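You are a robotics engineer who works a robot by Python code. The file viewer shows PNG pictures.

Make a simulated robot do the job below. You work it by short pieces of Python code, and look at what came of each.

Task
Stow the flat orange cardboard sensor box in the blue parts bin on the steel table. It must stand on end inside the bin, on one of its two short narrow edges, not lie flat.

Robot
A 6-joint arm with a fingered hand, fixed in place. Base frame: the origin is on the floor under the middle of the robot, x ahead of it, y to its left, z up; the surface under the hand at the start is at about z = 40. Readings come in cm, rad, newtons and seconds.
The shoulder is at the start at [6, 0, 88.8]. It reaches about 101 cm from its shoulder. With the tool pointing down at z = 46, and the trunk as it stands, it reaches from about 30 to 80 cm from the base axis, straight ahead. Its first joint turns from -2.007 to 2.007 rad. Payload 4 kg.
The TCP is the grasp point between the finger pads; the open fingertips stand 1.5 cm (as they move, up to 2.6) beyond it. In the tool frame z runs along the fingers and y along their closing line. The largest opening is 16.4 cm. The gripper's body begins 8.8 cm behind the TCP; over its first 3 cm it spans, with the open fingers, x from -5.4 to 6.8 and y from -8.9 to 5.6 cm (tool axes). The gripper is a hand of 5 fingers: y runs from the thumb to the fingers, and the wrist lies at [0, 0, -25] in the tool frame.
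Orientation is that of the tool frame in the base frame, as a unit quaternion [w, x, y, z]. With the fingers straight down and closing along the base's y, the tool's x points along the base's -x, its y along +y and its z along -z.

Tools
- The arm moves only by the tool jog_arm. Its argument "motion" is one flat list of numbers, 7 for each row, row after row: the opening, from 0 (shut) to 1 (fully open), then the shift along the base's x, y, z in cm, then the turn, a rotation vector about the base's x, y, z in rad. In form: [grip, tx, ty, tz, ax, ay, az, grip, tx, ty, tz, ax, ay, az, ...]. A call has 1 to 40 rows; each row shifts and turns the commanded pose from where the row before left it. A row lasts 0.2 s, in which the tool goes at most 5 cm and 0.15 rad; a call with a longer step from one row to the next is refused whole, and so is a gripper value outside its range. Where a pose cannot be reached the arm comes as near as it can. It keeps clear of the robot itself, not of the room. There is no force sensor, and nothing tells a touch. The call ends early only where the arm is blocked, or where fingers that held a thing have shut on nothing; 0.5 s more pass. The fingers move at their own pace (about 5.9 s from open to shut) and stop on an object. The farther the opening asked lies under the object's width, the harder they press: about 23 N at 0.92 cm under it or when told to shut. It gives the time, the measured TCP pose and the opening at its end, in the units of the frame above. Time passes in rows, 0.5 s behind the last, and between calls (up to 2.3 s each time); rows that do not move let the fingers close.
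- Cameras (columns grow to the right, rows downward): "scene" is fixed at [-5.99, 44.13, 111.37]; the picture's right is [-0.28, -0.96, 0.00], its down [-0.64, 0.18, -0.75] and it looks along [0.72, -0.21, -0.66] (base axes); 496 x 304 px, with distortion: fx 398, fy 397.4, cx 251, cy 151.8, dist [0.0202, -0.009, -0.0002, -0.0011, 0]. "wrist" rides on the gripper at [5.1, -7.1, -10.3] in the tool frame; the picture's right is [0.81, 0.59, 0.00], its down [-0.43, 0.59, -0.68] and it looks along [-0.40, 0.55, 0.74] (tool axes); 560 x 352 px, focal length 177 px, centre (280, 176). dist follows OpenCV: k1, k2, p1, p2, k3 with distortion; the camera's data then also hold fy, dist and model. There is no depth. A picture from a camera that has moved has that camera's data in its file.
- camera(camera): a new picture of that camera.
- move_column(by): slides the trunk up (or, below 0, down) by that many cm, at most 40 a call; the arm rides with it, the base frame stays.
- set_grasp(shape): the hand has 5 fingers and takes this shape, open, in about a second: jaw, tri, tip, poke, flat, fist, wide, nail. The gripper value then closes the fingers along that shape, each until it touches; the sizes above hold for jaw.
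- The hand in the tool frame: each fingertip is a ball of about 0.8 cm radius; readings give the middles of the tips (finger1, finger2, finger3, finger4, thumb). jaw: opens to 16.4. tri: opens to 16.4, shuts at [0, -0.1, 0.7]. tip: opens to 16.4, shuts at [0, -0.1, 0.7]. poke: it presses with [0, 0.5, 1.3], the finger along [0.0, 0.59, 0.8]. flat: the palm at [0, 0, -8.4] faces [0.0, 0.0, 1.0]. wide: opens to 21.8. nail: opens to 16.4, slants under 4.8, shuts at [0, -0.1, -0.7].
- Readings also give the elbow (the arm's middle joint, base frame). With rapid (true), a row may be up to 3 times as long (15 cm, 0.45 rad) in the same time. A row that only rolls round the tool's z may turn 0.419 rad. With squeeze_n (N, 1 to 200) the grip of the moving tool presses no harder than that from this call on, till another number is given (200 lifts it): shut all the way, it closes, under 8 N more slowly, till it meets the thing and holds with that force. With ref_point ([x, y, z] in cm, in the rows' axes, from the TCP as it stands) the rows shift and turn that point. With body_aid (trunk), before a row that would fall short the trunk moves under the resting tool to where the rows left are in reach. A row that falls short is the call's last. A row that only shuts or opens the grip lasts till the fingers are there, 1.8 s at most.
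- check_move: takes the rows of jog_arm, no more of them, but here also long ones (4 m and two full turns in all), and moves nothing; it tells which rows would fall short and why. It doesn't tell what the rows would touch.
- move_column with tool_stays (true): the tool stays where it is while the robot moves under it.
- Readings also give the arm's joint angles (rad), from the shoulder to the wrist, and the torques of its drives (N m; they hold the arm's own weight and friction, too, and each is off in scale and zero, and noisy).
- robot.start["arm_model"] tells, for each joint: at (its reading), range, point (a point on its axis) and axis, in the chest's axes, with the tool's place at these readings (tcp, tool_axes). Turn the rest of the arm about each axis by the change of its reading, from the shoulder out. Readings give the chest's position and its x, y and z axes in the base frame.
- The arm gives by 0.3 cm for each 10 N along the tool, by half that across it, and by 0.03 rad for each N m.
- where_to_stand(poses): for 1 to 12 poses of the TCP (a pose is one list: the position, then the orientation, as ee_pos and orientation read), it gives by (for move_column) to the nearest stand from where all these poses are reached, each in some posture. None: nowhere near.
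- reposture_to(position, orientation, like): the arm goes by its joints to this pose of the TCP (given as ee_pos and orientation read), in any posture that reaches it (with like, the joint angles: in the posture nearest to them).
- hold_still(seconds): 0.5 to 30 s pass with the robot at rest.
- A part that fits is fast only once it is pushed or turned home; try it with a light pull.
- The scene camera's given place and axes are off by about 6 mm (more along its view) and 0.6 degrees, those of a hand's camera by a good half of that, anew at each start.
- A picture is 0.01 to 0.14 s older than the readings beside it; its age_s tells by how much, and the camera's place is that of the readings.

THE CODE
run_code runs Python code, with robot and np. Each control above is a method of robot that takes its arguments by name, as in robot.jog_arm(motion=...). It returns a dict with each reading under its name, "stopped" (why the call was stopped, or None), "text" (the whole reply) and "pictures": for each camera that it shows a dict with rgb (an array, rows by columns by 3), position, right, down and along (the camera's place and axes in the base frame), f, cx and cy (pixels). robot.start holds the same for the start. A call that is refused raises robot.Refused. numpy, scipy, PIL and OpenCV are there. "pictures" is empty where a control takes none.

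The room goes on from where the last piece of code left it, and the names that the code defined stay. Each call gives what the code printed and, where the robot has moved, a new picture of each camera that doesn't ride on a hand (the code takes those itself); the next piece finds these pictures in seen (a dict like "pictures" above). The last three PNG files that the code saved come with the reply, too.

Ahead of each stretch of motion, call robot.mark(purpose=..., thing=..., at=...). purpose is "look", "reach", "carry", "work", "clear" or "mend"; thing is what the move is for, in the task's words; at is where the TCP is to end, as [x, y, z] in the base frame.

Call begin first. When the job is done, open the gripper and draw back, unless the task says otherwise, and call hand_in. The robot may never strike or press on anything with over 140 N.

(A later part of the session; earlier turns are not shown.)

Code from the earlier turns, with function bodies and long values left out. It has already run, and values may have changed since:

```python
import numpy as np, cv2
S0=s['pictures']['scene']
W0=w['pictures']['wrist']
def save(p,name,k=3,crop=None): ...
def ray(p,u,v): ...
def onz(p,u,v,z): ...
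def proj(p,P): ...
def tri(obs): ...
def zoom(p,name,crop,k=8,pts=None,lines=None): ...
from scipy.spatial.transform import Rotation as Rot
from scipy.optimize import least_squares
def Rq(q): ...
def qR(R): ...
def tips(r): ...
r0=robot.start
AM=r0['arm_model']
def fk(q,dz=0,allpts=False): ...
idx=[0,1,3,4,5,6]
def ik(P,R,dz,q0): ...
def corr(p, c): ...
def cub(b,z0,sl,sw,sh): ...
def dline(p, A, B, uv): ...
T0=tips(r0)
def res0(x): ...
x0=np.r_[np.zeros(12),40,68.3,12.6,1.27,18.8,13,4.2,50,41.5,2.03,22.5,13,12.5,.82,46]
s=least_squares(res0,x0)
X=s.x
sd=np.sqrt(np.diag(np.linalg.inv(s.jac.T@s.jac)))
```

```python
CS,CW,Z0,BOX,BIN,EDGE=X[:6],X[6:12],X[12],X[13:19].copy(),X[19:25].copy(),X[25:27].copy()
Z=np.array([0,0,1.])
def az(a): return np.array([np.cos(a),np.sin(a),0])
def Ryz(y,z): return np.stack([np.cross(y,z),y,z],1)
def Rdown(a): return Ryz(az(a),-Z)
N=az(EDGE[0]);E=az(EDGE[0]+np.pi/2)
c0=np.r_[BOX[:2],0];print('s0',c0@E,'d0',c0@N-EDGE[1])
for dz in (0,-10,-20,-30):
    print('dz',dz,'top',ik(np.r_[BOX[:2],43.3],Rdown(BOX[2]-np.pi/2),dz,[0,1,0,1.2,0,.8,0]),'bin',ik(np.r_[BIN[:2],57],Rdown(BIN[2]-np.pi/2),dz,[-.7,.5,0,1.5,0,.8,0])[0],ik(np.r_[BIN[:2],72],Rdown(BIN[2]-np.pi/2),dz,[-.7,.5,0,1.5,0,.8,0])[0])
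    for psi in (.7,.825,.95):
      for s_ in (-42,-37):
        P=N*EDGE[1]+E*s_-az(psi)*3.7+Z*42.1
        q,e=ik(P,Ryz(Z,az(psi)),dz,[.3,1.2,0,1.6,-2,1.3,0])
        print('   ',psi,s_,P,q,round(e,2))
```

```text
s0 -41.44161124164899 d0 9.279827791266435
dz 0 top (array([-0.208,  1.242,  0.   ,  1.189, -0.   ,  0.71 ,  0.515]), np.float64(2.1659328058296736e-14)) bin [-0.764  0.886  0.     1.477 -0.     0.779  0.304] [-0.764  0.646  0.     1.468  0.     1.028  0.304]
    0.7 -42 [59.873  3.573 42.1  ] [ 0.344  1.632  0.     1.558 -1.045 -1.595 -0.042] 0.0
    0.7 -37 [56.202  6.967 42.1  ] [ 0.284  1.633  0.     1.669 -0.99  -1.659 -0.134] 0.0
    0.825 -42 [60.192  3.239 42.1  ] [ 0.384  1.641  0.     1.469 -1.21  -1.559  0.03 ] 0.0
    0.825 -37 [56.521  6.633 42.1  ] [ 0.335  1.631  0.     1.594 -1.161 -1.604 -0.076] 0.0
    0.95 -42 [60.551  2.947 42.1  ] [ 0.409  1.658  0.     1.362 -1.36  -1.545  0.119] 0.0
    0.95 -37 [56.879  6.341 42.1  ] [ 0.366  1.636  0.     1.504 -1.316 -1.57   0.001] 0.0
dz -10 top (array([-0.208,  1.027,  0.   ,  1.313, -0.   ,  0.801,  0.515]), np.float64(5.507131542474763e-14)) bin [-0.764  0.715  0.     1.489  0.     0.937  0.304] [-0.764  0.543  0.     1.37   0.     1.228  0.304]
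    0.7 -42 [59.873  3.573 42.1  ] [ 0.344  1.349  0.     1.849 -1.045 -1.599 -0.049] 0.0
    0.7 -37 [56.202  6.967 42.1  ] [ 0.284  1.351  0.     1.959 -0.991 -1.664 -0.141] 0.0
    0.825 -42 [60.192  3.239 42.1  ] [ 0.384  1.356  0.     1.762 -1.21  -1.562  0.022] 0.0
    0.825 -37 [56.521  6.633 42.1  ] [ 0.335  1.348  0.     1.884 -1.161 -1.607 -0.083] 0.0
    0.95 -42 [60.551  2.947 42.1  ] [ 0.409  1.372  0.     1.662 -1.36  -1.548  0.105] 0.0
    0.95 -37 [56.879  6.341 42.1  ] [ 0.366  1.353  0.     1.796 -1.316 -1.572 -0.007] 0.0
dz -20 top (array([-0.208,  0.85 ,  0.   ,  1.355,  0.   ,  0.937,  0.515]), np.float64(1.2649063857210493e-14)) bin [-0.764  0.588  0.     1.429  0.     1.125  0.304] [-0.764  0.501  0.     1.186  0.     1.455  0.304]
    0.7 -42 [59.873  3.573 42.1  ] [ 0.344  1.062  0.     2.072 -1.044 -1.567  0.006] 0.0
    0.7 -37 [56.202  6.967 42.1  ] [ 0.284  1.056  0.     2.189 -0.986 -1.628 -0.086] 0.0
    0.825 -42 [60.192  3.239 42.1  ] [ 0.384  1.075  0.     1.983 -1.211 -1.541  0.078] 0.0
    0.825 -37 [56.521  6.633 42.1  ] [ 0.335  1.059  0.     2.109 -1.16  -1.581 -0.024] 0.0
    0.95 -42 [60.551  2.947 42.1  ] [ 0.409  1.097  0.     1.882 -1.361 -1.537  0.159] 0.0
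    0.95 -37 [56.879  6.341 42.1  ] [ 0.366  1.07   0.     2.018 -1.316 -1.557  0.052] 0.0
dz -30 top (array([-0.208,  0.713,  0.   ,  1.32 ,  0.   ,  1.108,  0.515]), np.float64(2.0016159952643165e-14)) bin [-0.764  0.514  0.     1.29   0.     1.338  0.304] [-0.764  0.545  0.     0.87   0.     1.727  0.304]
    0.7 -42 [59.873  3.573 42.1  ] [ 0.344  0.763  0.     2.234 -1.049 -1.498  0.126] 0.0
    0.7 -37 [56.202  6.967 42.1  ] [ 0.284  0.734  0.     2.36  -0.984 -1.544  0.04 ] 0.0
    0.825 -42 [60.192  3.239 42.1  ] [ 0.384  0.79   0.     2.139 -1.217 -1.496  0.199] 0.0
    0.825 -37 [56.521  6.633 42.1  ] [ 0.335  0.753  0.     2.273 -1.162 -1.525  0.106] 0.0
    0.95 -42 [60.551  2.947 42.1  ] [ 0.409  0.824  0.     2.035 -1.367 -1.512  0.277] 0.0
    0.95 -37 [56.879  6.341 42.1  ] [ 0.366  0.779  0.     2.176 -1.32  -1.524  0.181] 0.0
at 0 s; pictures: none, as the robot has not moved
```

```python
def Rend(psi,t):
    z=az(psi)*np.cos(t)-Z*np.sin(t);y=az(psi)*np.sin(t)+Z*np.cos(t);return Ryz(y,z)
for dz in (0,-10):
  for psi in (.75,.825,.9):
    for s_ in (-44,-47,-50,-53):
      out=[]
      for t in (.15,.22):
        for back in (4.5,11):
          P=N*EDGE[1]+E*s_-az(psi)*back+Z*42.4
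          q,e=ik(P,Rend(psi,t),dz,[.3,1.5,0,1.5,1.9,1.3,-2.9]);out.append(q[5:].round(2).tolist())
      print(dz,psi,s_,out)
  for z in (57,72):
    print('bin',ik(np.r_[BIN[:2],z],Rend(BIN[2]-np.pi/2,np.pi/2+.2),dz,[-.7,.5,0,1.5,0,.8,0]))
```

```text
0 0.75 -44 [[1.42, -3.13], [1.43, -3.18], [1.35, -3.13], [1.36, -3.18]]
0 0.75 -47 [[1.39, -3.06], [1.41, -3.11], [1.32, -3.06], [1.34, -3.11]]
0 0.75 -50 [[1.36, -2.99], [1.4, -3.04], [1.29, -2.99], [1.33, -3.04]]
0 0.75 -53 [[1.34, -2.92], [1.38, -2.96], [1.27, -2.92], [1.31, -2.96]]
0 0.825 -44 [[1.4, -3.08], [1.42, -3.12], [1.33, -3.08], [1.35, -3.12]]
0 0.825 -47 [[1.38, -3.01], [1.41, -3.05], [1.31, -3.01], [1.34, -3.05]]
0 0.825 -50 [[1.36, -2.94], [1.4, -2.97], [1.29, -2.93], [1.33, -2.97]]
0 0.825 -53 [[1.35, -2.86], [1.39, -2.89], [1.28, -2.85], [1.32, -2.89]]
0 0.9 -44 [[1.39, -3.03], [1.41, -3.05], [1.32, -3.03], [1.34, -3.05]]
0 0.9 -47 [[1.38, -2.95], [1.41, -2.98], [1.31, -2.95], [1.34, -2.98]]
0 0.9 -50 [[1.37, -2.87], [1.41, -2.9], [1.3, -2.87], [1.34, -2.9]]
0 0.9 -53 [[1.36, -2.79], [1.41, -2.81], [1.3, -2.79], [1.34, -2.81]]
bin (array([-0.741,  1.012,  0.   ,  1.245,  0.063,  1.077,  0.246]), np.float64(3.015912706830334e-14))
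bin (array([-0.742,  0.787,  0.   ,  1.242,  0.057,  1.306,  0.261]), np.float64(8.120050663830462e-15))
-10 0.75 -44 [[1.41, -3.11], [1.43, -3.16], [1.33, -3.1], [1.35, -3.15]]
-10 0.75 -47 [[1.38, -3.05], [1.41, -3.09], [1.31, -3.04], [1.34, -3.08]]
-10 0.75 -50 [[1.36, -2.98], [1.39, -3.02], [1.29, -2.97], [1.32, -3.01]]
-10 0.75 -53 [[1.34, -2.91], [1.38, -2.95], [1.27, -2.9], [1.31, -2.94]]
-10 0.825 -44 [[1.4, -3.06], [1.41, -3.1], [1.32, -3.05], [1.34, -3.09]]
-10 0.825 -47 [[1.38, -3.0], [1.4, -3.03], [1.3, -2.98], [1.33, -3.02]]
-10 0.825 -50 [[1.36, -2.93], [1.39, -2.96], [1.29, -2.91], [1.32, -2.94]]
-10 0.825 -53 [[1.35, -2.86], [1.39, -2.88], [1.28, -2.84], [1.32, -2.87]]
-10 0.9 -44 [[1.39, -3.01], [1.41, -3.04], [1.32, -3.0], [1.34, -3.02]]
-10 0.9 -47 [[1.38, -2.94], [1.41, -2.96], [1.31, -2.93], [1.34, -2.95]]
-10 0.9 -50 [[1.37, -2.87], [1.41, -2.89], [1.3, -2.86], [1.34, -2.88]]
-10 0.9 -53 [[1.37, -2.8], [1.41, -2.81], [1.3, -2.78], [1.34, -2.8]]
bin (array([-0.742,  0.851,  0.   ,  1.263,  0.059,  1.221,  0.256]), np.float64(3.348731240015952e-14))
bin (array([-0.742,  0.698,  0.   ,  1.135,  0.055,  1.5  ,  0.272]), np.float64(2.252163349885264e-14))
at 0 s; pictures: none, as the robot has not moved
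```

```python
from scipy.spatial.transform import Slerp
def pose(r): return np.array(r['ee_pos'],float),Rq(r['orientation'])
def rows_from(P0,R0,poses,grips):
    out=[]
    for (P,R),g in zip(poses,grips):
        out+=[float(g)]+list(map(float,P-P0))+list(map(float,Rot.from_matrix(R@R0.T).as_rotvec()));P0,R0=P,R
    return out
def resample(fn,vmax=3.5,wmax=.12,ramp=.25,nmin=2):
    us=np.linspace(0,1,201);ps=[fn(u) for u in us]
    c=np.r_[0,np.cumsum([max(np.linalg.norm(b[0]-a[0])/vmax,Rot.from_matrix(b[1]@a[1].T).magnitude()/wmax,1e-6) for a,b in zip(ps,ps[1:])])]
    n=max(nmin,int(np.ceil(c[-1]+2)))
    w=np.minimum(1,np.minimum(np.arange(1,n+1),np.arange(n,0,-1))/3.)
    t=np.cumsum(w)/w.sum()*c[-1]
    return [fn(float(np.interp(x,c,us))) for x in t]
def bez(pts,u):
    p=[np.array(a,float) for a in pts]
    while len(p)>1: p=[a*(1-u)+b*u for a,b in zip(p,p[1:])]
    return p[0]
def slerp(Ra,Rb,u): return Rot.from_rotvec(Rot.from_matrix(Rb@Ra.T).as_rotvec()*u).as_matrix()@Ra
def show(r): print(r['stopped']);print(r['text'])
P0,R0=pose(r0)
ya=BOX[2]+np.pi/2
Pg=np.r_[BOX[:2],43.4]+.8*az(ya);Rg=Rdown(ya)
PSI=.88;SS=-51;TILT=.2
Ct=N*(EDGE[1]+3.3)+E*SS
Pt=Ct+Z*43.4+.8*az(PSI+np.pi/2);Rt=Rdown(PSI+np.pi/2)
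print(Pg,Ct,Pt)
Sc=corr(S0,CS)
for q in [(309,107.5),(260,107)]:
    p=onz(Sc,*q,40.4);print('wrench',p,p@N-EDGE[1],p@E)
seq=[(Pg+Z*8,Rg),(Pg,Rg),(Pt,Rt),(Pt+Z*6,Rt)]
print(robot.check_move(motion=rows_from(P0,R0,seq,[1]*4))['text'])
Pe=Ct-az(PSI)*7.6+Z*42.7
print(robot.where_to_stand(poses=[list(Pe)+qR(Rend(PSI,TILT)),list(Pe-az(PSI)*6)+qR(Rend(PSI,TILT))])['text'])
```

```text
[67.829 13.391 43.4  ] [71.552  2.271  0.   ] [70.935  2.781 43.4  ]
wrench [86.298 -0.165 40.4  ] 11.521487097311983 -63.48178726608887
wrench [90.758 14.271 40.4  ] 25.149305833010196 -56.95763087805189
every row is in reach
fingertips at the last pose, as now bent (base frame): [[67.7, -5.6, 48.8], [61.9, 3.3, 48.8], [68.7, 11.5, 48.9], [78.5, 7.5, 48.9], [77.9, -3.0, 48.8]]
by: -10.0
at 0 s; pictures: scene
```

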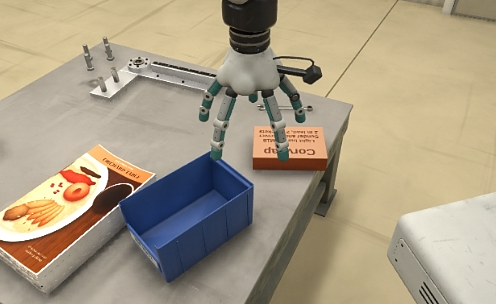

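```python
def handpts(g):
    r=.8+8.2*g;out=[]
    for a,rr in [(-18,11.9),(54,r),(126,r),(198,11.9),(-90,r)]:
        d=az(np.radians(a));zt=-8.2+np.sqrt(9.9**2-(rr-4.9)**2)
        b=d*4.3+Z*-8.4;t=d*rr+Z*zt
        for u in np.linspace(0,1,5): out.append(b*(1-u)+t*u+d*1.5*4*u*(1-u))
    out.append([5.1,-7.1,-10.3]);out.append([6,-8.3,-9.5])
    return np.array(out)
def sdbox(P,b,z0):
    d=P-np.array([b[0],b[1],z0+b[5]/2]);q=np.abs(np.stack([d@az(b[2]),d@az(b[2]+np.pi/2),d[:,2]],1))-np.array(b[3:6])/2
    return np.linalg.norm(np.maximum(q,0),axis=1)+np.minimum(q.max(1),0)
tc=N*(EDGE[1]+48)+E*-25;TAB=[tc[0],tc[1],EDGE[0],96,93,40.1]
def clear(P,R,g,box):
    H=P+handpts(g)@R.T
    return [round(float(sdbox(H,b,z).min()-.9),1) for b,z in [(box,Z0),(TAB,0),(BIN,Z0)]]
BT=np.r_[Ct[:2],PSI,BOX[3:]]
def swing(Pa,Ra,Pb,Rb):
    def fn(u):
        v=np.clip((u-.1)/.9,0,1)
        return bez([Pa,Pa+Z*14,Pb-az(PSI)*5+Z*14,Pb],u),slerp(Ra,Rb,v)
    return fn
Ppre=Pe-az(PSI)*4.5
ps=resample(swing(Pt,Rt,Ppre,Rend(PSI,TILT)))
q=[0,1.2,0,1.2,0,.7,-2.4]
for i,(P,R) in enumerate(ps):
    q,e=ik(P,R,0,q);print(i,P,q.round(2),clear(P,R,1,BT))
seq=[(Pg+Z*8,Rg),(Pg,Rg),(Pt,Rt)]+ps+[(Pe,Rend(PSI,TILT))]
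print(robot.check_move(motion=rows_from(P0,R0,seq,[1]*len(seq)))['text'])
```

```text
0 [70.912  2.749 44.541] [-0.04  1.24  0.    1.16 -0.    0.75 -2.41] [0.7, 2.7, 23.3]
1 [70.707  2.476 46.795] [-0.04  1.18  0.    1.2  -0.    0.76 -2.41] [1.5, 5.0, 23.5]
2 [70.341  1.988 48.638] [-0.    1.14  0.    1.24  0.11  0.77 -2.46] [2.6, 6.3, 23.9]
3 [69.885  1.379 50.065] [ 0.04  1.1   0.    1.28  0.24  0.79 -2.52] [3.3, 7.1, 24.5]
4 [69.335  0.643 51.246] [ 0.09  1.07  0.    1.31  0.36  0.81 -2.57] [3.8, 7.7, 25.2]
5 [68.713 -0.191 52.182] [ 0.14  1.05  0.    1.35  0.47  0.83 -2.62] [4.0, 8.2, 26.3]
6 [68.039 -1.094 52.876] [ 0.18  1.04  0.    1.38  0.58  0.86 -2.67] [4.0, 8.7, 27.3]
7 [67.337 -2.039 53.328] [ 0.23  1.03  0.    1.41  0.69  0.88 -2.72] [3.7, 9.2, 27.5]
8 [66.627 -2.997 53.539] [ 0.28  1.04  0.    1.44  0.79  0.92 -2.76] [3.4, 9.7, 27.9]
9 [65.93  -3.94  53.511] [ 0.33  1.05  0.    1.46  0.89  0.95 -2.8 ] [3.3, 10.2, 28.4]
10 [65.269 -4.839 53.245] [ 0.38  1.07  0.    1.48  0.98  0.99 -2.83] [3.5, 10.5, 28.9]
11 [64.665 -5.666 52.742] [ 0.42  1.1   0.    1.49  1.06  1.03 -2.86] [3.8, 10.8, 29.4]
12 [64.14  -6.392 52.004] [ 0.46  1.13  0.    1.49  1.15  1.07 -2.88] [4.3, 11.1, 29.9]
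13 [63.714 -6.99  51.031] [ 0.49  1.18  0.    1.49  1.23  1.12 -2.9 ] [4.9, 11.2, 30.4]
14 [63.411 -7.431 49.826] [ 0.52  1.24  0.    1.48  1.31  1.16 -2.91] [5.1, 11.1, 30.8]
15 [63.25  -7.686 48.389] [ 0.54  1.3   0.    1.46  1.39  1.21 -2.91] [5.1, 10.4, 31.2]
16 [63.254 -7.727 46.721] [ 0.55  1.37  0.    1.43  1.47  1.25 -2.91] [5.1, 9.7, 31.6]
17 [63.444 -7.526 44.825] [ 0.56  1.46  0.    1.39  1.56  1.3  -2.9 ] [5.5, 9.3, 30.9]
18 [63.685 -7.244 43.433] [ 0.55  1.51  0.    1.36  1.62  1.33 -2.89] [5.2, 9.2, 30.0]
19 [63.842 -7.055 42.7  ] [ 0.55  1.54  0.    1.34  1.66  1.34 -2.88] [4.6, 8.9, 29.5]
every row is in reach
fingertips at the last pose, as now bent (base frame): [[60.3, 2.0, 39.9], [64.0, 1.4, 49.8], [72.1, -5.4, 49.9], [73.3, -8.9, 40.0], [66.0, -4.4, 33.9]]
at 0 s; pictures: scene
```

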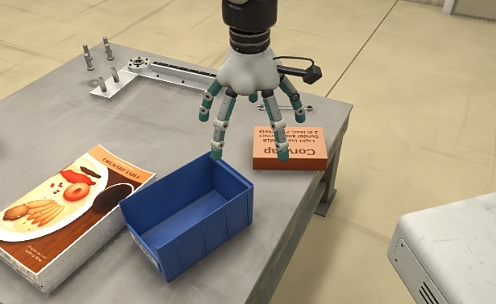

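```python
robot.mark(purpose='reach',thing='orange sensor box',at=[float(v) for v in Pg])
r=robot.set_grasp(shape='tri');show(r)
Pa,Ra=pose(r);Pb=Pg+Z*6
ps=resample(lambda u:(bez([Pa,np.r_[Pb[:2],66],Pb],u),slerp(Ra,Rg,min(1,u/.8))))
print(np.min([clear(P,R,1,BOX) for P,R in ps],0),len(ps))
r=robot.jog_arm(motion=rows_from(Pa,Ra,ps,[1]*len(ps)));show(r)
r1=r;W1=robot.camera(camera='wrist')['pictures']['wrist'];S1=robot.camera(camera='scene')['pictures']['scene']
def edges(b,z0):
    ks=[(a,c,h) for a in(-1,1) for c in(-1,1) for h in(0,1)]
    return [(cub(b,z0,*k),cub(b,z0,*m)) for k in ks for m in ks if k<m and sum(x!=y for x,y in zip(k,m))==1]
zoom(corr(W1,CW),'w.png',(0,0,560,352),3,lines=edges(BOX,Z0),pts=tips(r))
zoom(corr(S1,CS),'s.png',(220,50,380,190),8,lines=edges(BOX,Z0),pts=tips(r))
```

```text
None
t: 0.9
ee_pos: [46.21, 29.68, 70.12]
orientation: [-0.002, 0.0, 1.0, -0.001]
finger_gap: 16.4
shape: tri
fingertips: [[10.99, -3.43, -0.67], [5.34, 7.32, 0.74], [-5.28, 7.41, 0.71], [-10.91, -3.47, -0.77], [0.02, -8.98, 0.66]]
joint angles: [-0.635, 0.405, 0.0, 1.906, 0.0, 0.831, -0.935]
joint torques: [-0.88, -19.45, 0.11, -7.25, -0.05, -0.02, 0.04]
elbow: [19.99, 10.28, 119.58]
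trunk travel left (down, up): [-41.6, 57.4]
chest position: [0.13, 0.09, 88.7]
chest axes: [[1.0, 0.0, -0.0011], [0.0, 1.0, -0.0019], [0.0011, 0.0019, 1.0]]
[ 3.8  7.6 11.2] 15
None
t: 5.0
ee_pos: [67.8, 13.38, 49.64]
orientation: [-0.001, -0.59, 0.808, 0.001]
finger_gap: 16.39
shape: tri
fingertips: [[11.27, -3.73, -1.05], [5.34, 7.32, 0.74], [-5.28, 7.41, 0.71], [-11.3, -3.68, -1.12], [0.02, -8.98, 0.66]]
joint angles: [-0.211, 1.082, 0.0, 1.316, 0.003, 0.745, -2.627]
joint torques: [-0.62, -26.89, 0.25, -7.41, 0.02, -0.03, 0.04]
elbow: [38.11, 6.75, 101.81]
joints allow a turn about the tool's z of: [5.585, -0.349]
trunk travel left (down, up): [-41.6, 57.4]
chest position: [0.2, 0.07, 88.91]
chest axes: [[1.0, 0.0, -0.0021], [0.0, 1.0, -0.0014], [0.0021, 0.0014, 1.0]]
at 5 s; pictures: scene, w.png, s.png
```

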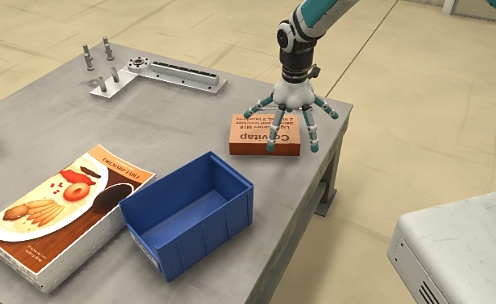

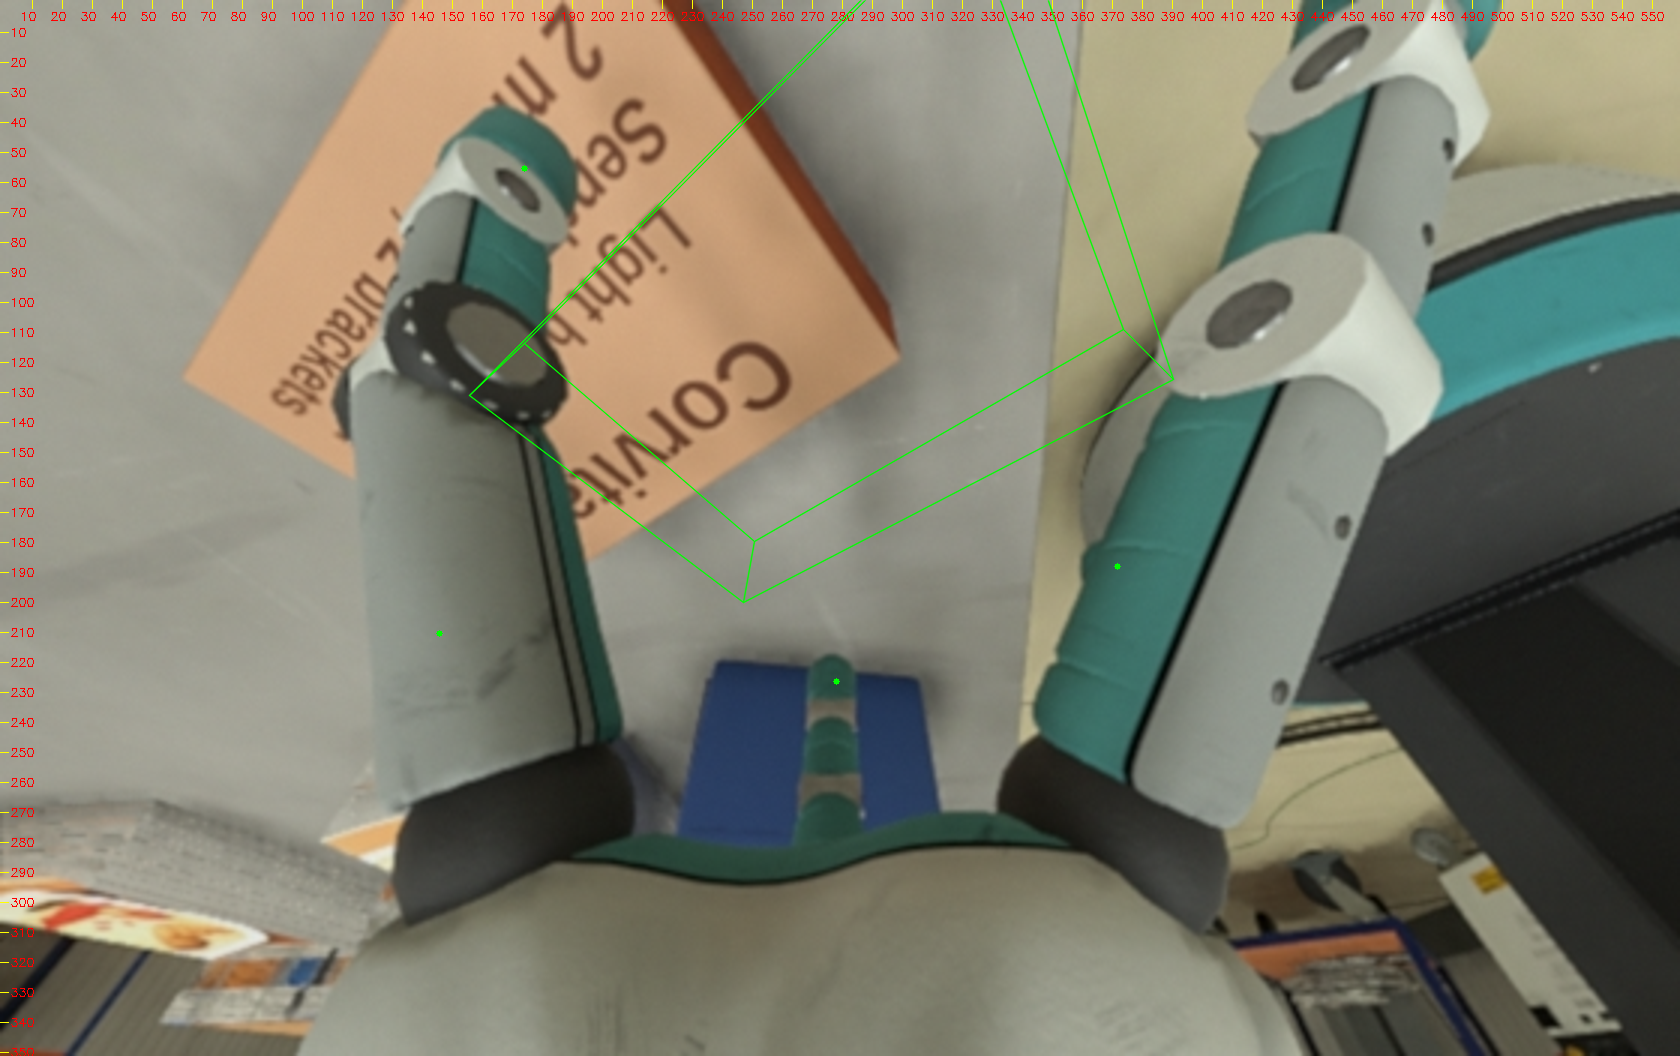

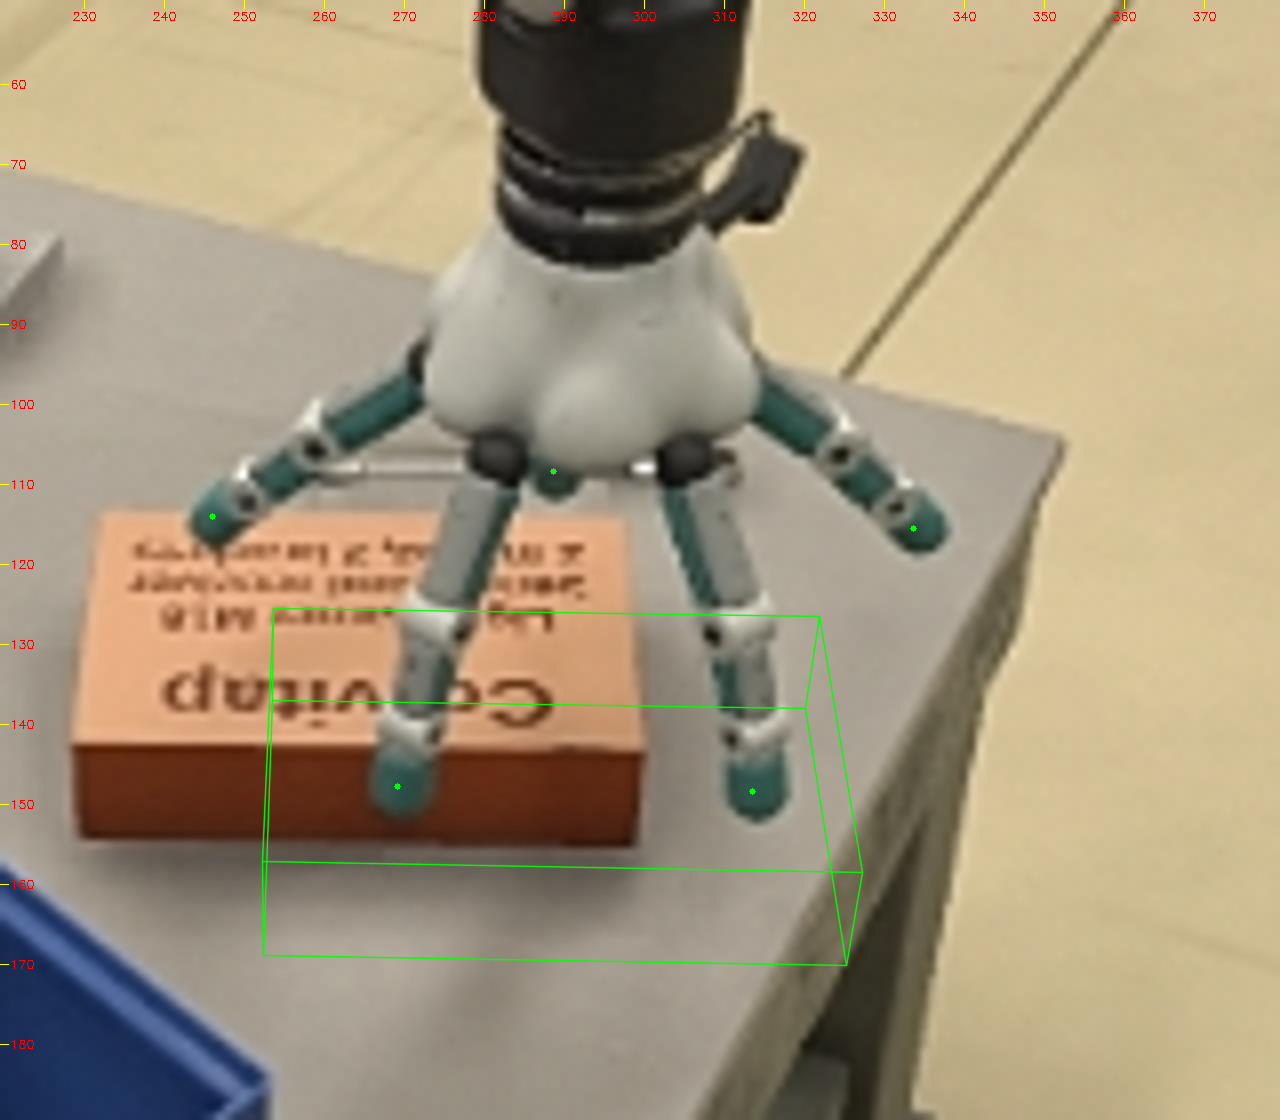

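```python
W1b=robot.camera(camera='wrist')['pictures']['wrist'];S1b=robot.camera(camera='scene')['pictures']['scene']
print('change between pictures',np.abs(cv2.blur(W1b['rgb'],(5,5)).astype(int)-cv2.blur(W1['rgb'],(5,5))).max(),np.abs(cv2.blur(S1b['rgb'],(5,5)).astype(int)-cv2.blur(S1['rgb'],(5,5))).max())
T1=tips(r1)
def res1(x):
    cs,cw,z0,b0,n,e=x[:6],x[6:12],x[12],x[13:19],x[19:25],x[25:27]
    b=np.r_[x[27:30],b0[3:]]
    S,W=corr(S1,cs),corr(W1,cw);r=list(res0(x[:27]))
    def o(p,P,uv,s=.7): r.extend((proj(p,P)[0]-uv)/s)
    for i,uv in enumerate([(334.3,115.2),(314.3,148.5),(269.6,148),(246.5,114.2),(289,108.6)]): o(S,T1[i],uv,.7)
    for k,uv in [((1,1,1),(232,113.3)),((-1,1,1),(297.6,114.1)),((-1,-1,1),(300.4,143.3)),((1,-1,1),(228.4,142.4)),((1,-1,0),(229.2,154.2)),((-1,-1,0),(299,155.2))]: o(S,cub(b,z0,*k),uv,.5)
    for k,uv in [((1,1,1),(59.8,125.5)),((-1,-1,1),(299.8,118)),((-1,-1,0),(295.5,102))]: o(W,cub(b,z0,*k),uv,1)
    for k1,k2,uv in [((-1,1,1),(1,1,1),(133.5,0)),((-1,1,1),(-1,-1,1),(220,0)),((-1,-1,1),(1,-1,1),(197,185)),((1,-1,1),(1,1,1),(117,158.5))]:
        r.append(dline(W,cub(b,z0,*k1),cub(b,z0,*k2),uv)/1)
    Nn=az(e[0]);A=Nn*e[1]+[0,0,z0];B=A+az(e[0]+np.pi/2)*10
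    for uv in [(360,0),(339,240)]: r.append(dline(W,A,B,uv)/1)
    return np.array(r)
s=least_squares(res1,np.r_[X,75,18,1.265]);X1=s.x
sd=np.sqrt(np.diag(np.linalg.inv(s.jac.T@s.jac)))
for nm,sl in [('cs',slice(0,6)),('cw',slice(6,12)),('z0',slice(12,13)),('box',slice(13,19)),('bin',slice(19,25)),('edge',slice(25,27)),('box1',slice(27,30))]: print(nm,X1[sl],sd[sl])
print(s.fun.round(1))
CS,CW,Z0,BOX,BIN,EDGE=X1[:6],X1[6:12],X1[12],np.r_[X1[27:30],X1[16:19]],X1[19:25].copy(),X1[25:27].copy()
zoom(corr(W1b,CW),'w.png',(0,0,560,352),3,lines=edges(BOX,Z0)+edges(BIN,Z0))
zoom(corr(S1b,CS),'s.png',(100,50,380,300),5,lines=edges(BOX,Z0)+edges(BIN,Z0))
Sc=corr(S0,CS)
WR=[onz(Sc,*q,40.4) for q in [(309,107.5),(260,107)]]
for p in WR: d=p-np.r_[BOX[:2],0];print('wrench rel',p,d@az(BOX[2]),d@az(BOX[2]-np.pi/2))
```

```text
change between pictures 6 2
cs [ 0.085 -0.162 -0.38   0.001 -0.01   0.002] [0.206 0.211 0.362 0.002 0.002 0.003]
cw [ 0.401  0.079 -0.073  0.002  0.003 -0.002] [0.118 0.144 0.136 0.004 0.003 0.003]
z0 [40.053] [0.136]
box [68.587 13.396  1.266 18.811 12.913  4.194] [0.118 0.088 0.006 0.092 0.096 0.094]
bin [49.998 42.27   2.032 22.905 14.383 12.278] [0.159 0.121 0.007 0.181 0.224 0.208]
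edge [ 0.827 47.082] [0.004 0.15 ]
box1 [75.931 17.776  1.265] [0.103 0.08  0.005]
[ 0.2 -0.3 -0.5  0.1 -1.2  0.3  1.3  0.3 -0.2  0.3  0.6 -0.4  0.1 -0.1 -0.4  0.5  0.1  0.   0.   0.6  0.1  0.3  0.3 -0.3 -0.4  0.4  0.7 -0.1  0.2
  0.   0.  -0.5 -0.  -0.7  0.3  0.5  0.  -0.3 -0.1  1.   0.1 -0.7 -0.4  0.6 -0.2  0.4 -2.1  0.2  0.1 -0.7  0.3  0.1  0.4  0.  -0.8  1.1 -0.6 -0.3
  1.4  0.4  1.1  0.4  0.  -1.1 -0.3 -0.8 -1.1 -0.3 -0.4 -0.3 -0.4 -0.4 -0.3 -0.   0.2  0.2 -0.2 -0.3  0.4 -0.4  0.4 -0.2  0.7 -0.2 -0.4 -0.  -0.2
  0.  -0.3 -0.   0.2 -0.3 -0.  -0.2  0.1 -0.   0.4 -0.9 -0.3  0.3  0.8 -0.2 -0.4 -0.6  0.7 -0.1  0.7  1.6]
wrench rel [86.362  0.123 40.4  ] -13.694063459740525 15.260567088453671
wrench rel [90.876 14.547 40.4  ] 1.419671727921239 15.224134589544942
at 5 s; pictures: w.png, s.png
```

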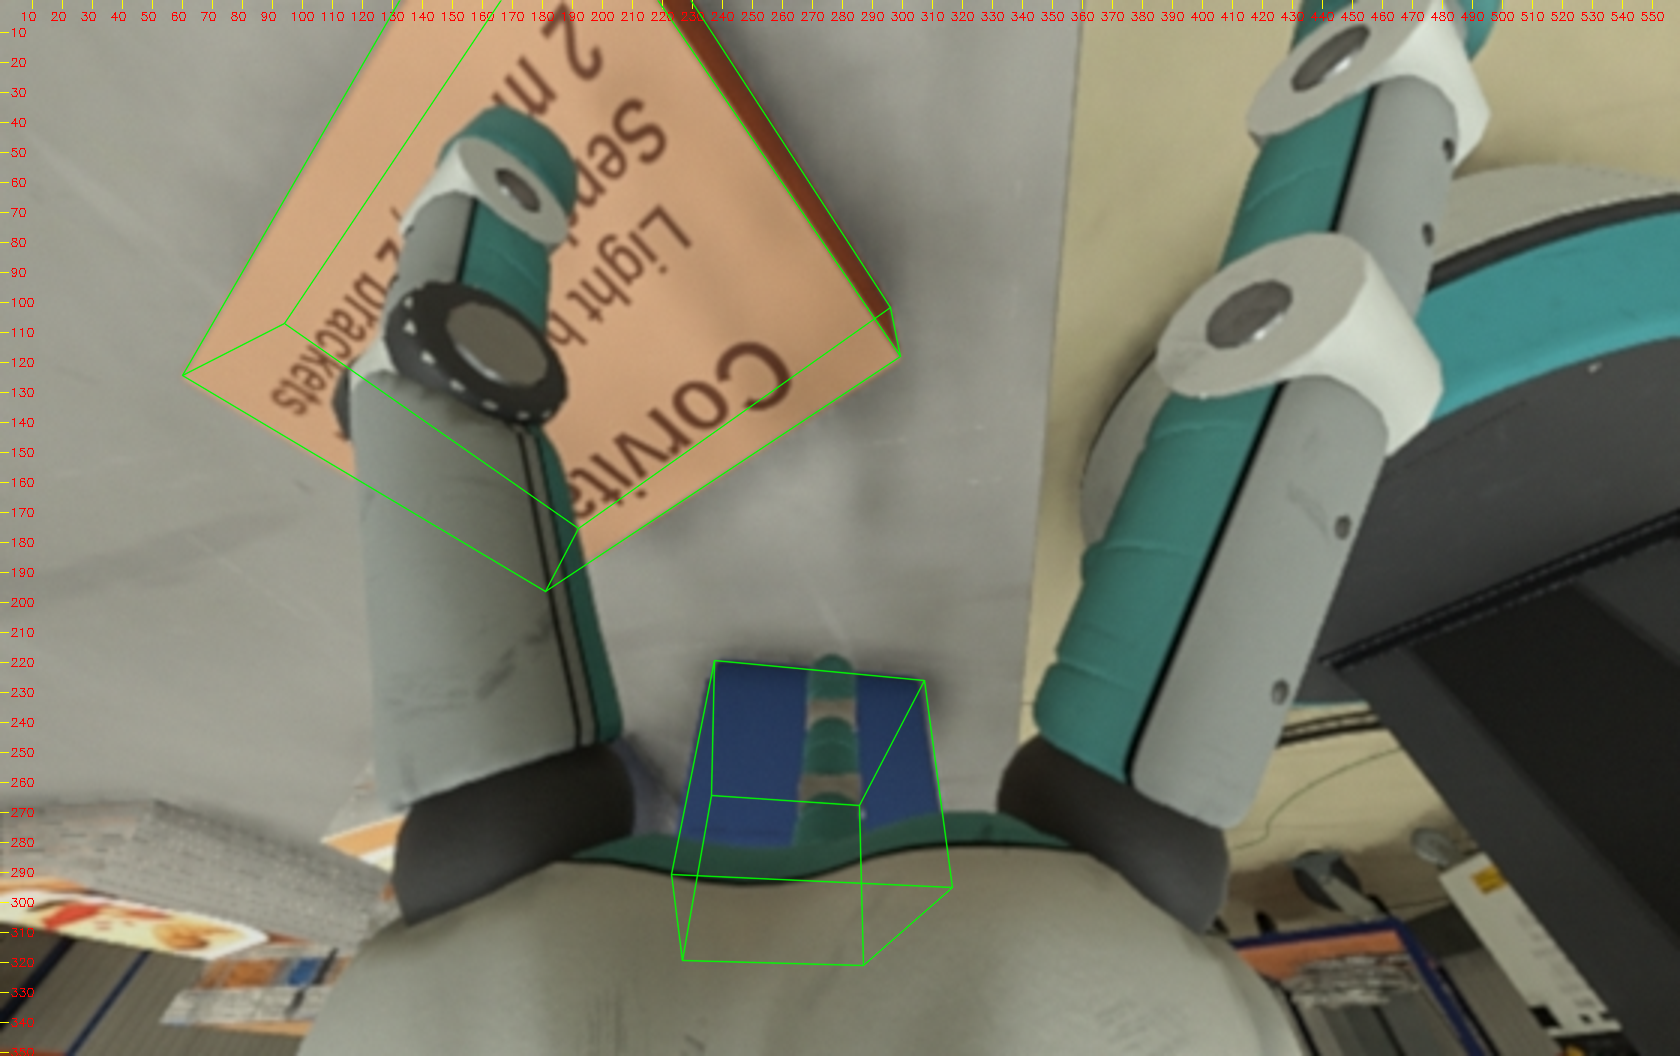

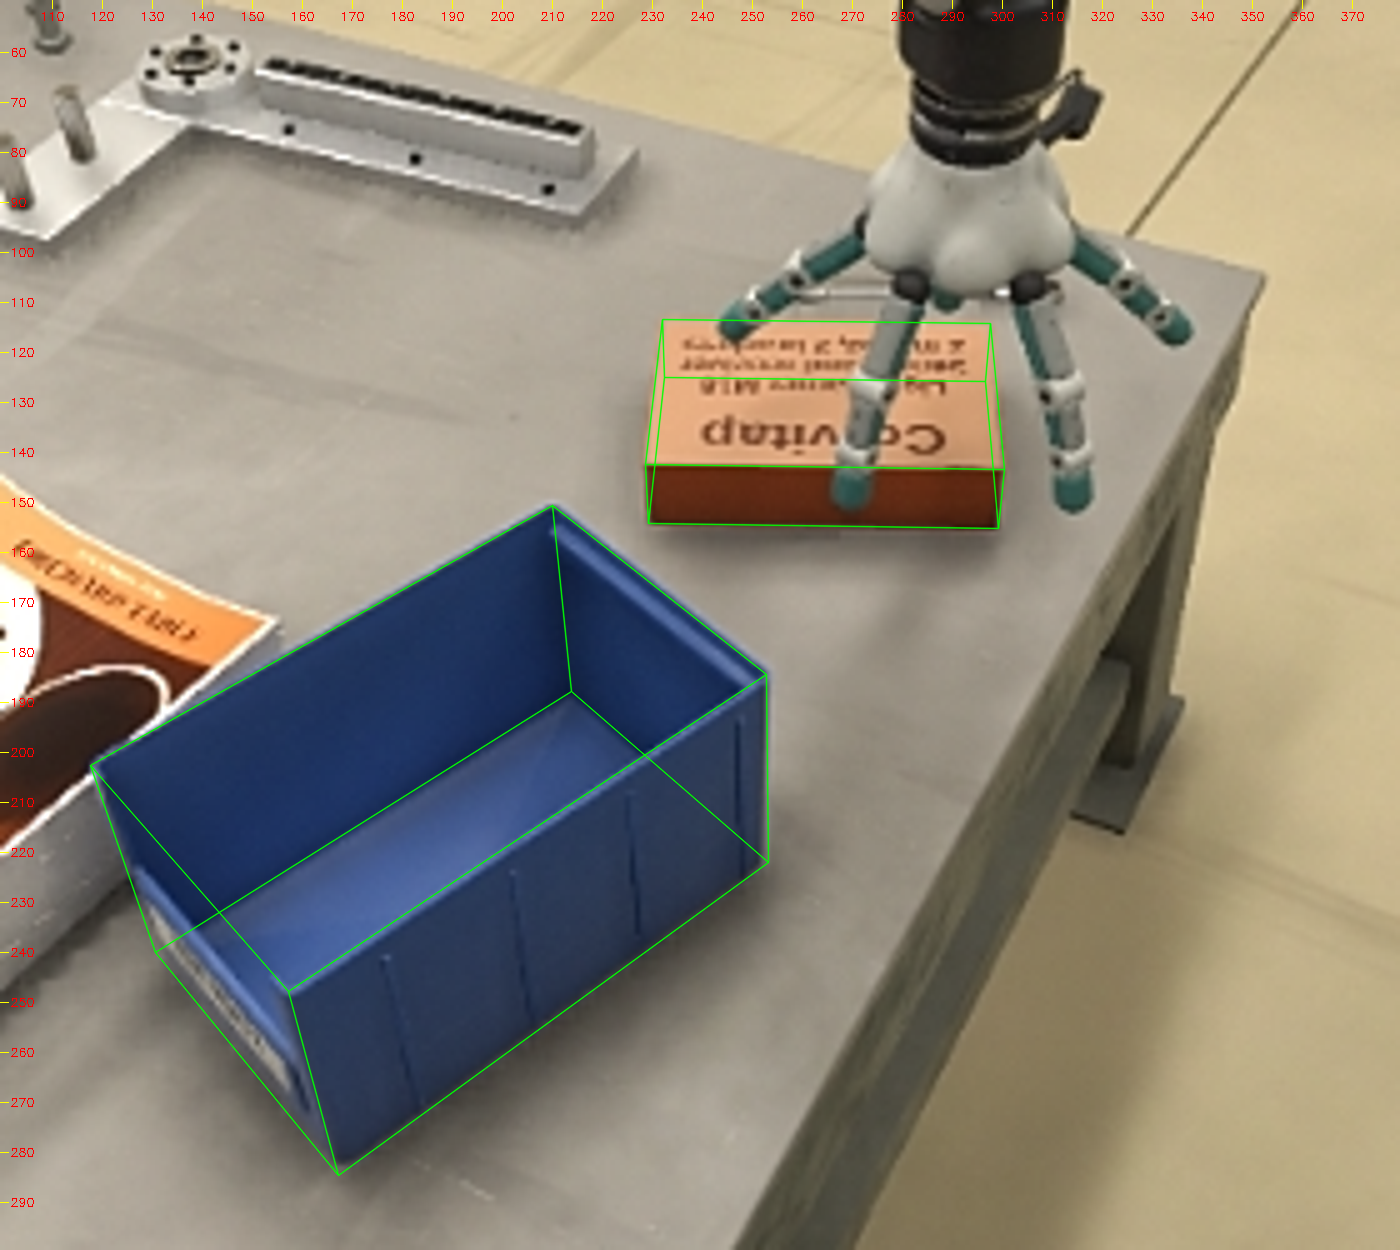

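```python
N=az(EDGE[0]);E=az(EDGE[0]+np.pi/2)
ya=BOX[2]+np.pi/2
Pg=np.r_[BOX[:2],43.3]+.8*az(ya);Rg=Rdown(ya)
Ct=N*(EDGE[1]+3.4)+E*SS
Pt=Ct+Z*43.3+.8*az(PSI+np.pi/2);Rt=Rdown(PSI+np.pi/2)
Pa,Ra=pose(r);Pb=Pg+Z*3.5
ps=resample(lambda u:(bez([Pa,np.r_[Pb[:2],49.3],Pb],u),slerp(Ra,Rg,u)),vmax=3)
c=robot.check_move(motion=rows_from(Pa,Ra,ps+[(Pg,Rg),(Pt,Rt)],[1]*(len(ps)+2)))['text'];print(c)
if 'every row is in reach' in c:
    robot.mark(purpose='reach',thing='orange sensor box',at=[float(v) for v in Pg])
    r=robot.jog_arm(motion=rows_from(Pa,Ra,ps,[1]*len(ps)));show(r);print(Pb)
    def pics(): return robot.camera(camera='wrist')['pictures']['wrist'],robot.camera(camera='scene')['pictures']['scene']
    r2=r;W2,S2=pics()
    zoom(corr(W2,CW),'w.png',(0,0,560,352),3,lines=edges(BOX,Z0),pts=tips(r))
    zoom(corr(S2,CS),'s.png',(200,50,360,190),8,lines=edges(BOX,Z0),pts=tips(r))
```

```text
every row is in reach
fingertips at the last pose, as now bent (base frame): [[66.8, -7.9, 44.3], [62.1, 3.7, 42.5], [68.9, 11.9, 42.5], [81.2, 9.6, 44.4], [78.1, -2.5, 42.5]]
None
t: 6.6
ee_pos: [75.26, 18.11, 46.69]
orientation: [0.001, -0.594, 0.805, 0.002]
finger_gap: 16.39
shape: tri
fingertips: [[11.27, -3.73, -1.05], [5.34, 7.32, 0.74], [-5.28, 7.41, 0.71], [-11.3, -3.68, -1.12], [0.02, -8.98, 0.66]]
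joint angles: [-0.253, 1.401, 0.0, 0.75, 0.005, 0.986, -2.592]
joint torques: [-0.48, -31.11, 0.4, -8.4, 0.03, -0.13, 0.05]
elbow: [40.11, 8.84, 90.99]
joints allow a turn about the tool's z of: [5.585, -0.349]
trunk travel left (down, up): [-41.6, 57.4]
chest position: [0.23, 0.09, 88.91]
chest axes: [[1.0, 0.0, -0.0025], [0.0, 1.0, -0.0016], [0.0025, 0.0016, 1.0]]
[75.168 18.017 46.8  ]
at 7 s; pictures: scene, w.png, s.png
```

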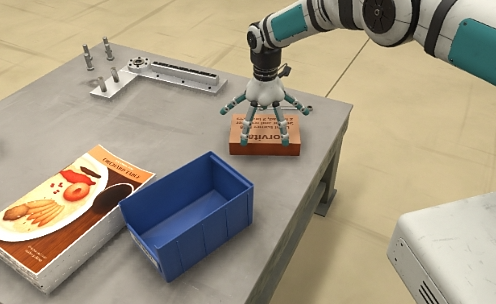

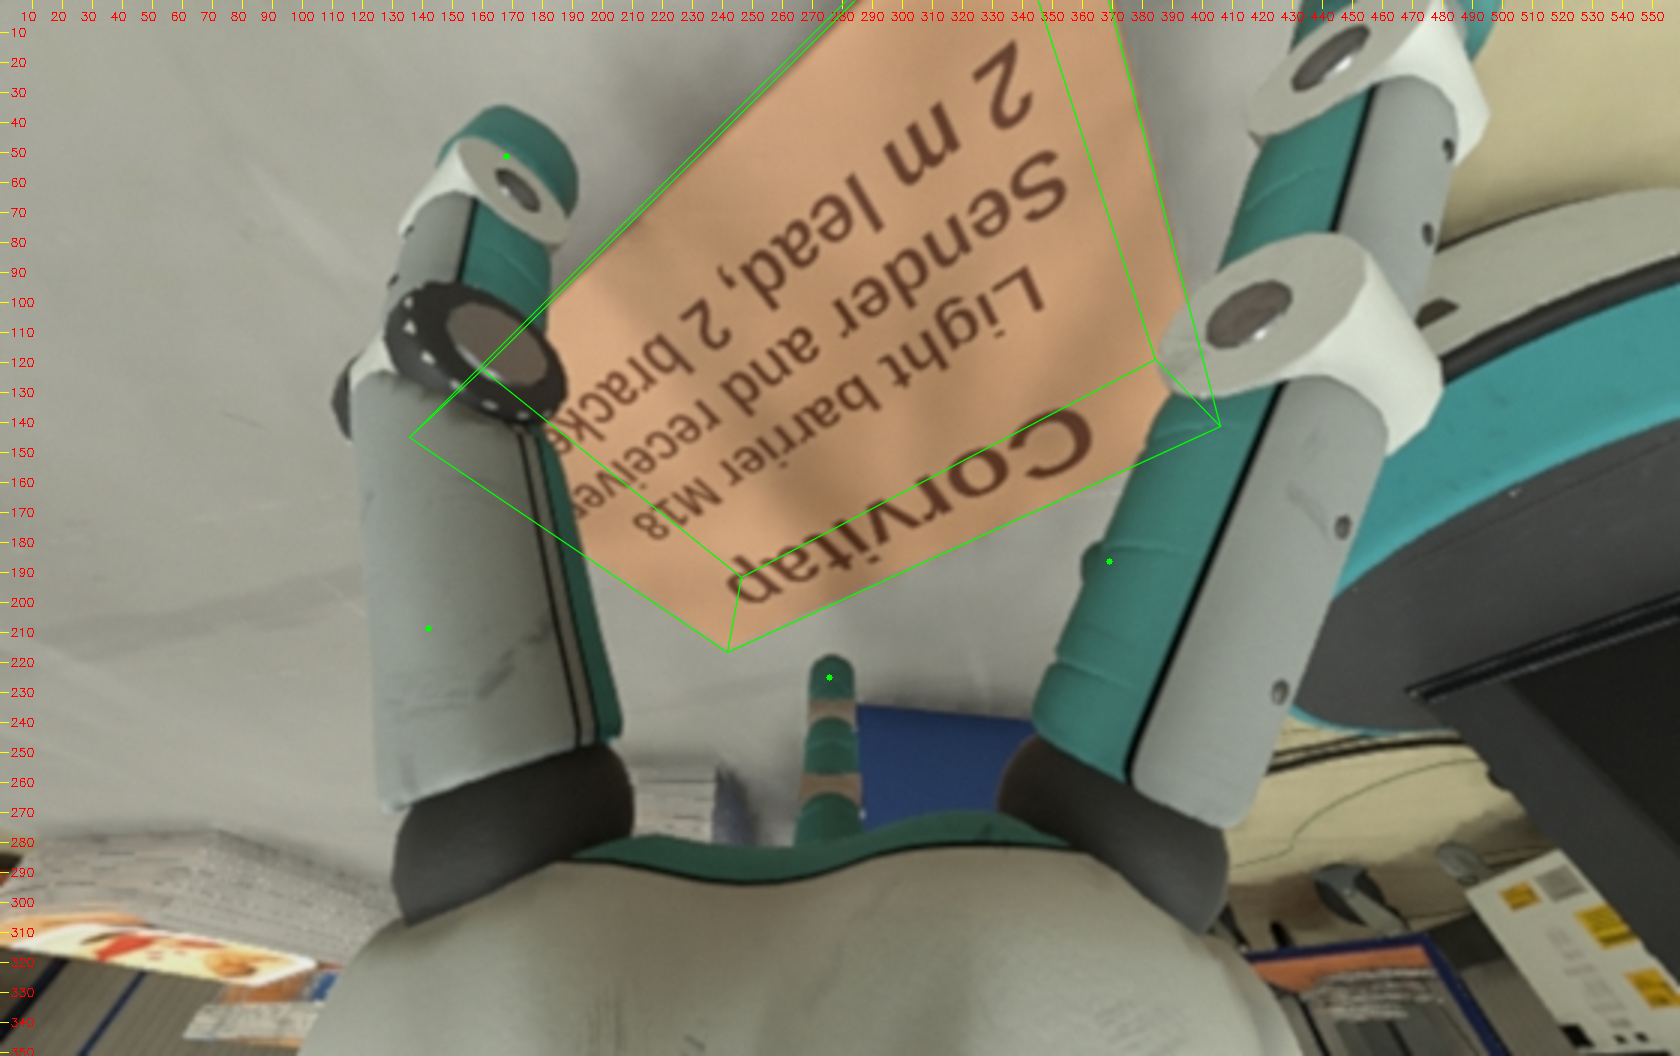

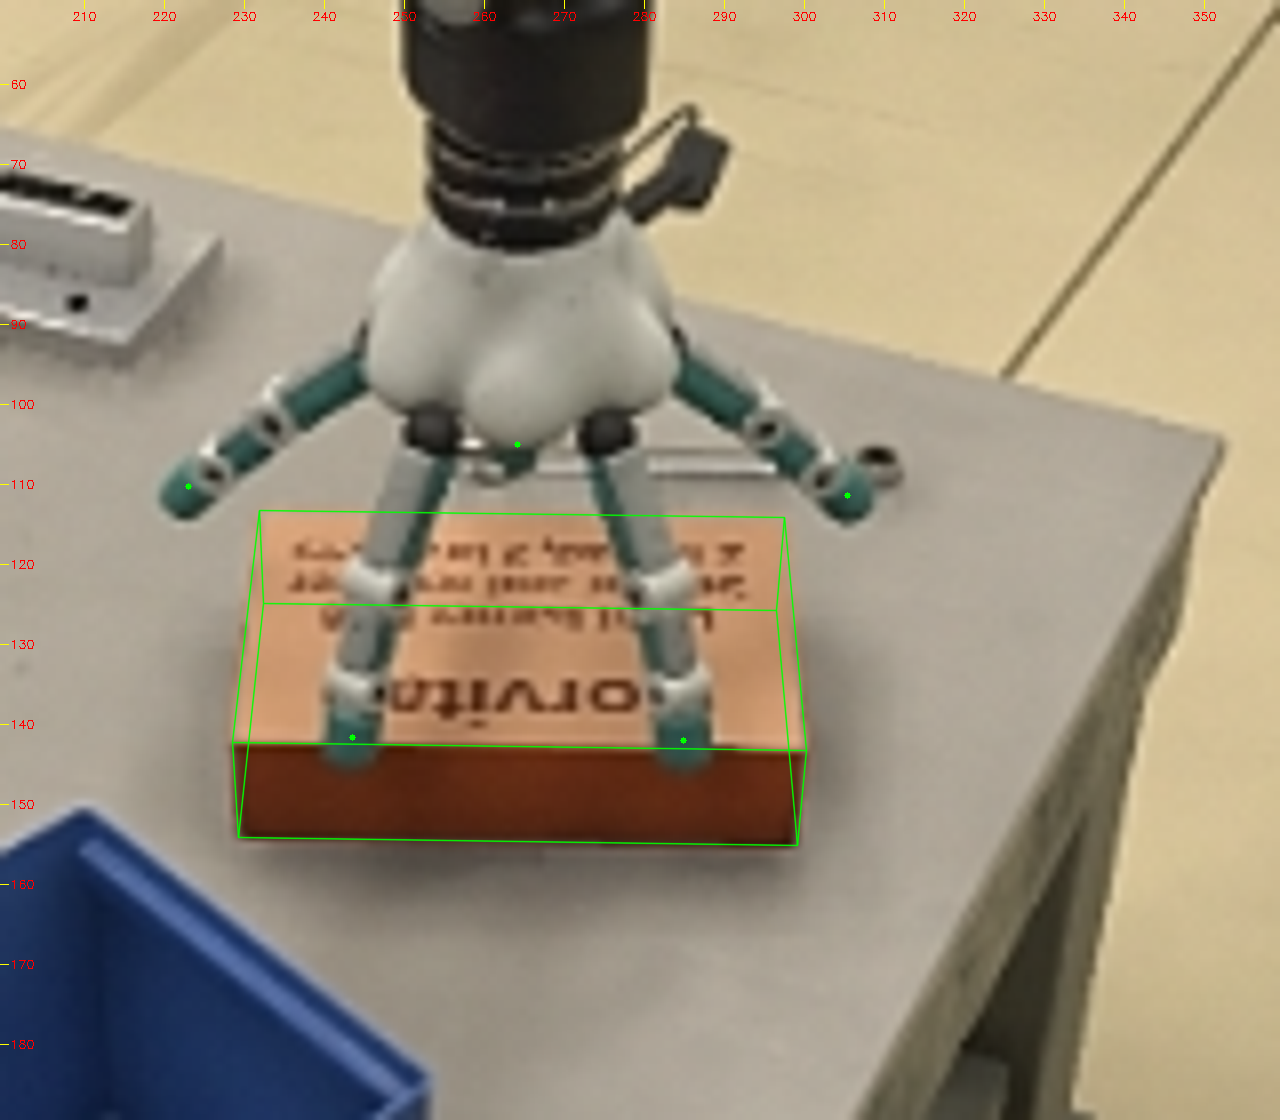

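```python
m=[1,0,0,-1.2,0,0,0, 1,0,0,-1.5,0,0,0, 1,0,0,-.8,0,0,0, 0,0,0,0,0,0,0]
r=robot.jog_arm(motion=m,squeeze_n=18);show(r)
r3=r;W3,S3=pics()
zoom(corr(W3,CW),'w.png',(0,0,560,352),3,lines=edges(BOX,Z0),pts=tips(r))
zoom(corr(S3,CS),'s.png',(200,50,360,190),8,lines=edges(BOX,Z0),pts=tips(r))
```

```text
None
t: 9.7
ee_pos: [75.32, 17.97, 43.36]
orientation: [0.0, -0.594, 0.805, 0.002]
finger_gap: 13.73
shape: tri
fingertips: [[10.74, -3.46, -0.58], [4.2, 6.11, 0.76], [-4.2, 5.98, 0.68], [-10.63, -3.33, -0.57], [0.02, -7.78, 0.72]]
joint angles: [-0.253, 1.501, 0.0, 0.648, 0.007, 0.99, -2.594]
joint torques: [-0.7, -30.5, 0.2, -8.28, 0.08, -0.05, 0.05]
elbow: [40.36, 8.72, 87.42]
joints allow a turn about the tool's z of: [5.585, -0.349]
trunk travel left (down, up): [-41.6, 57.4]
chest position: [0.24, 0.09, 88.91]
chest axes: [[1.0, 0.0, -0.0025], [0.0, 1.0, -0.0016], [0.0025, 0.0016, 1.0]]
at 10 s; pictures: scene, w.png, s.png
```

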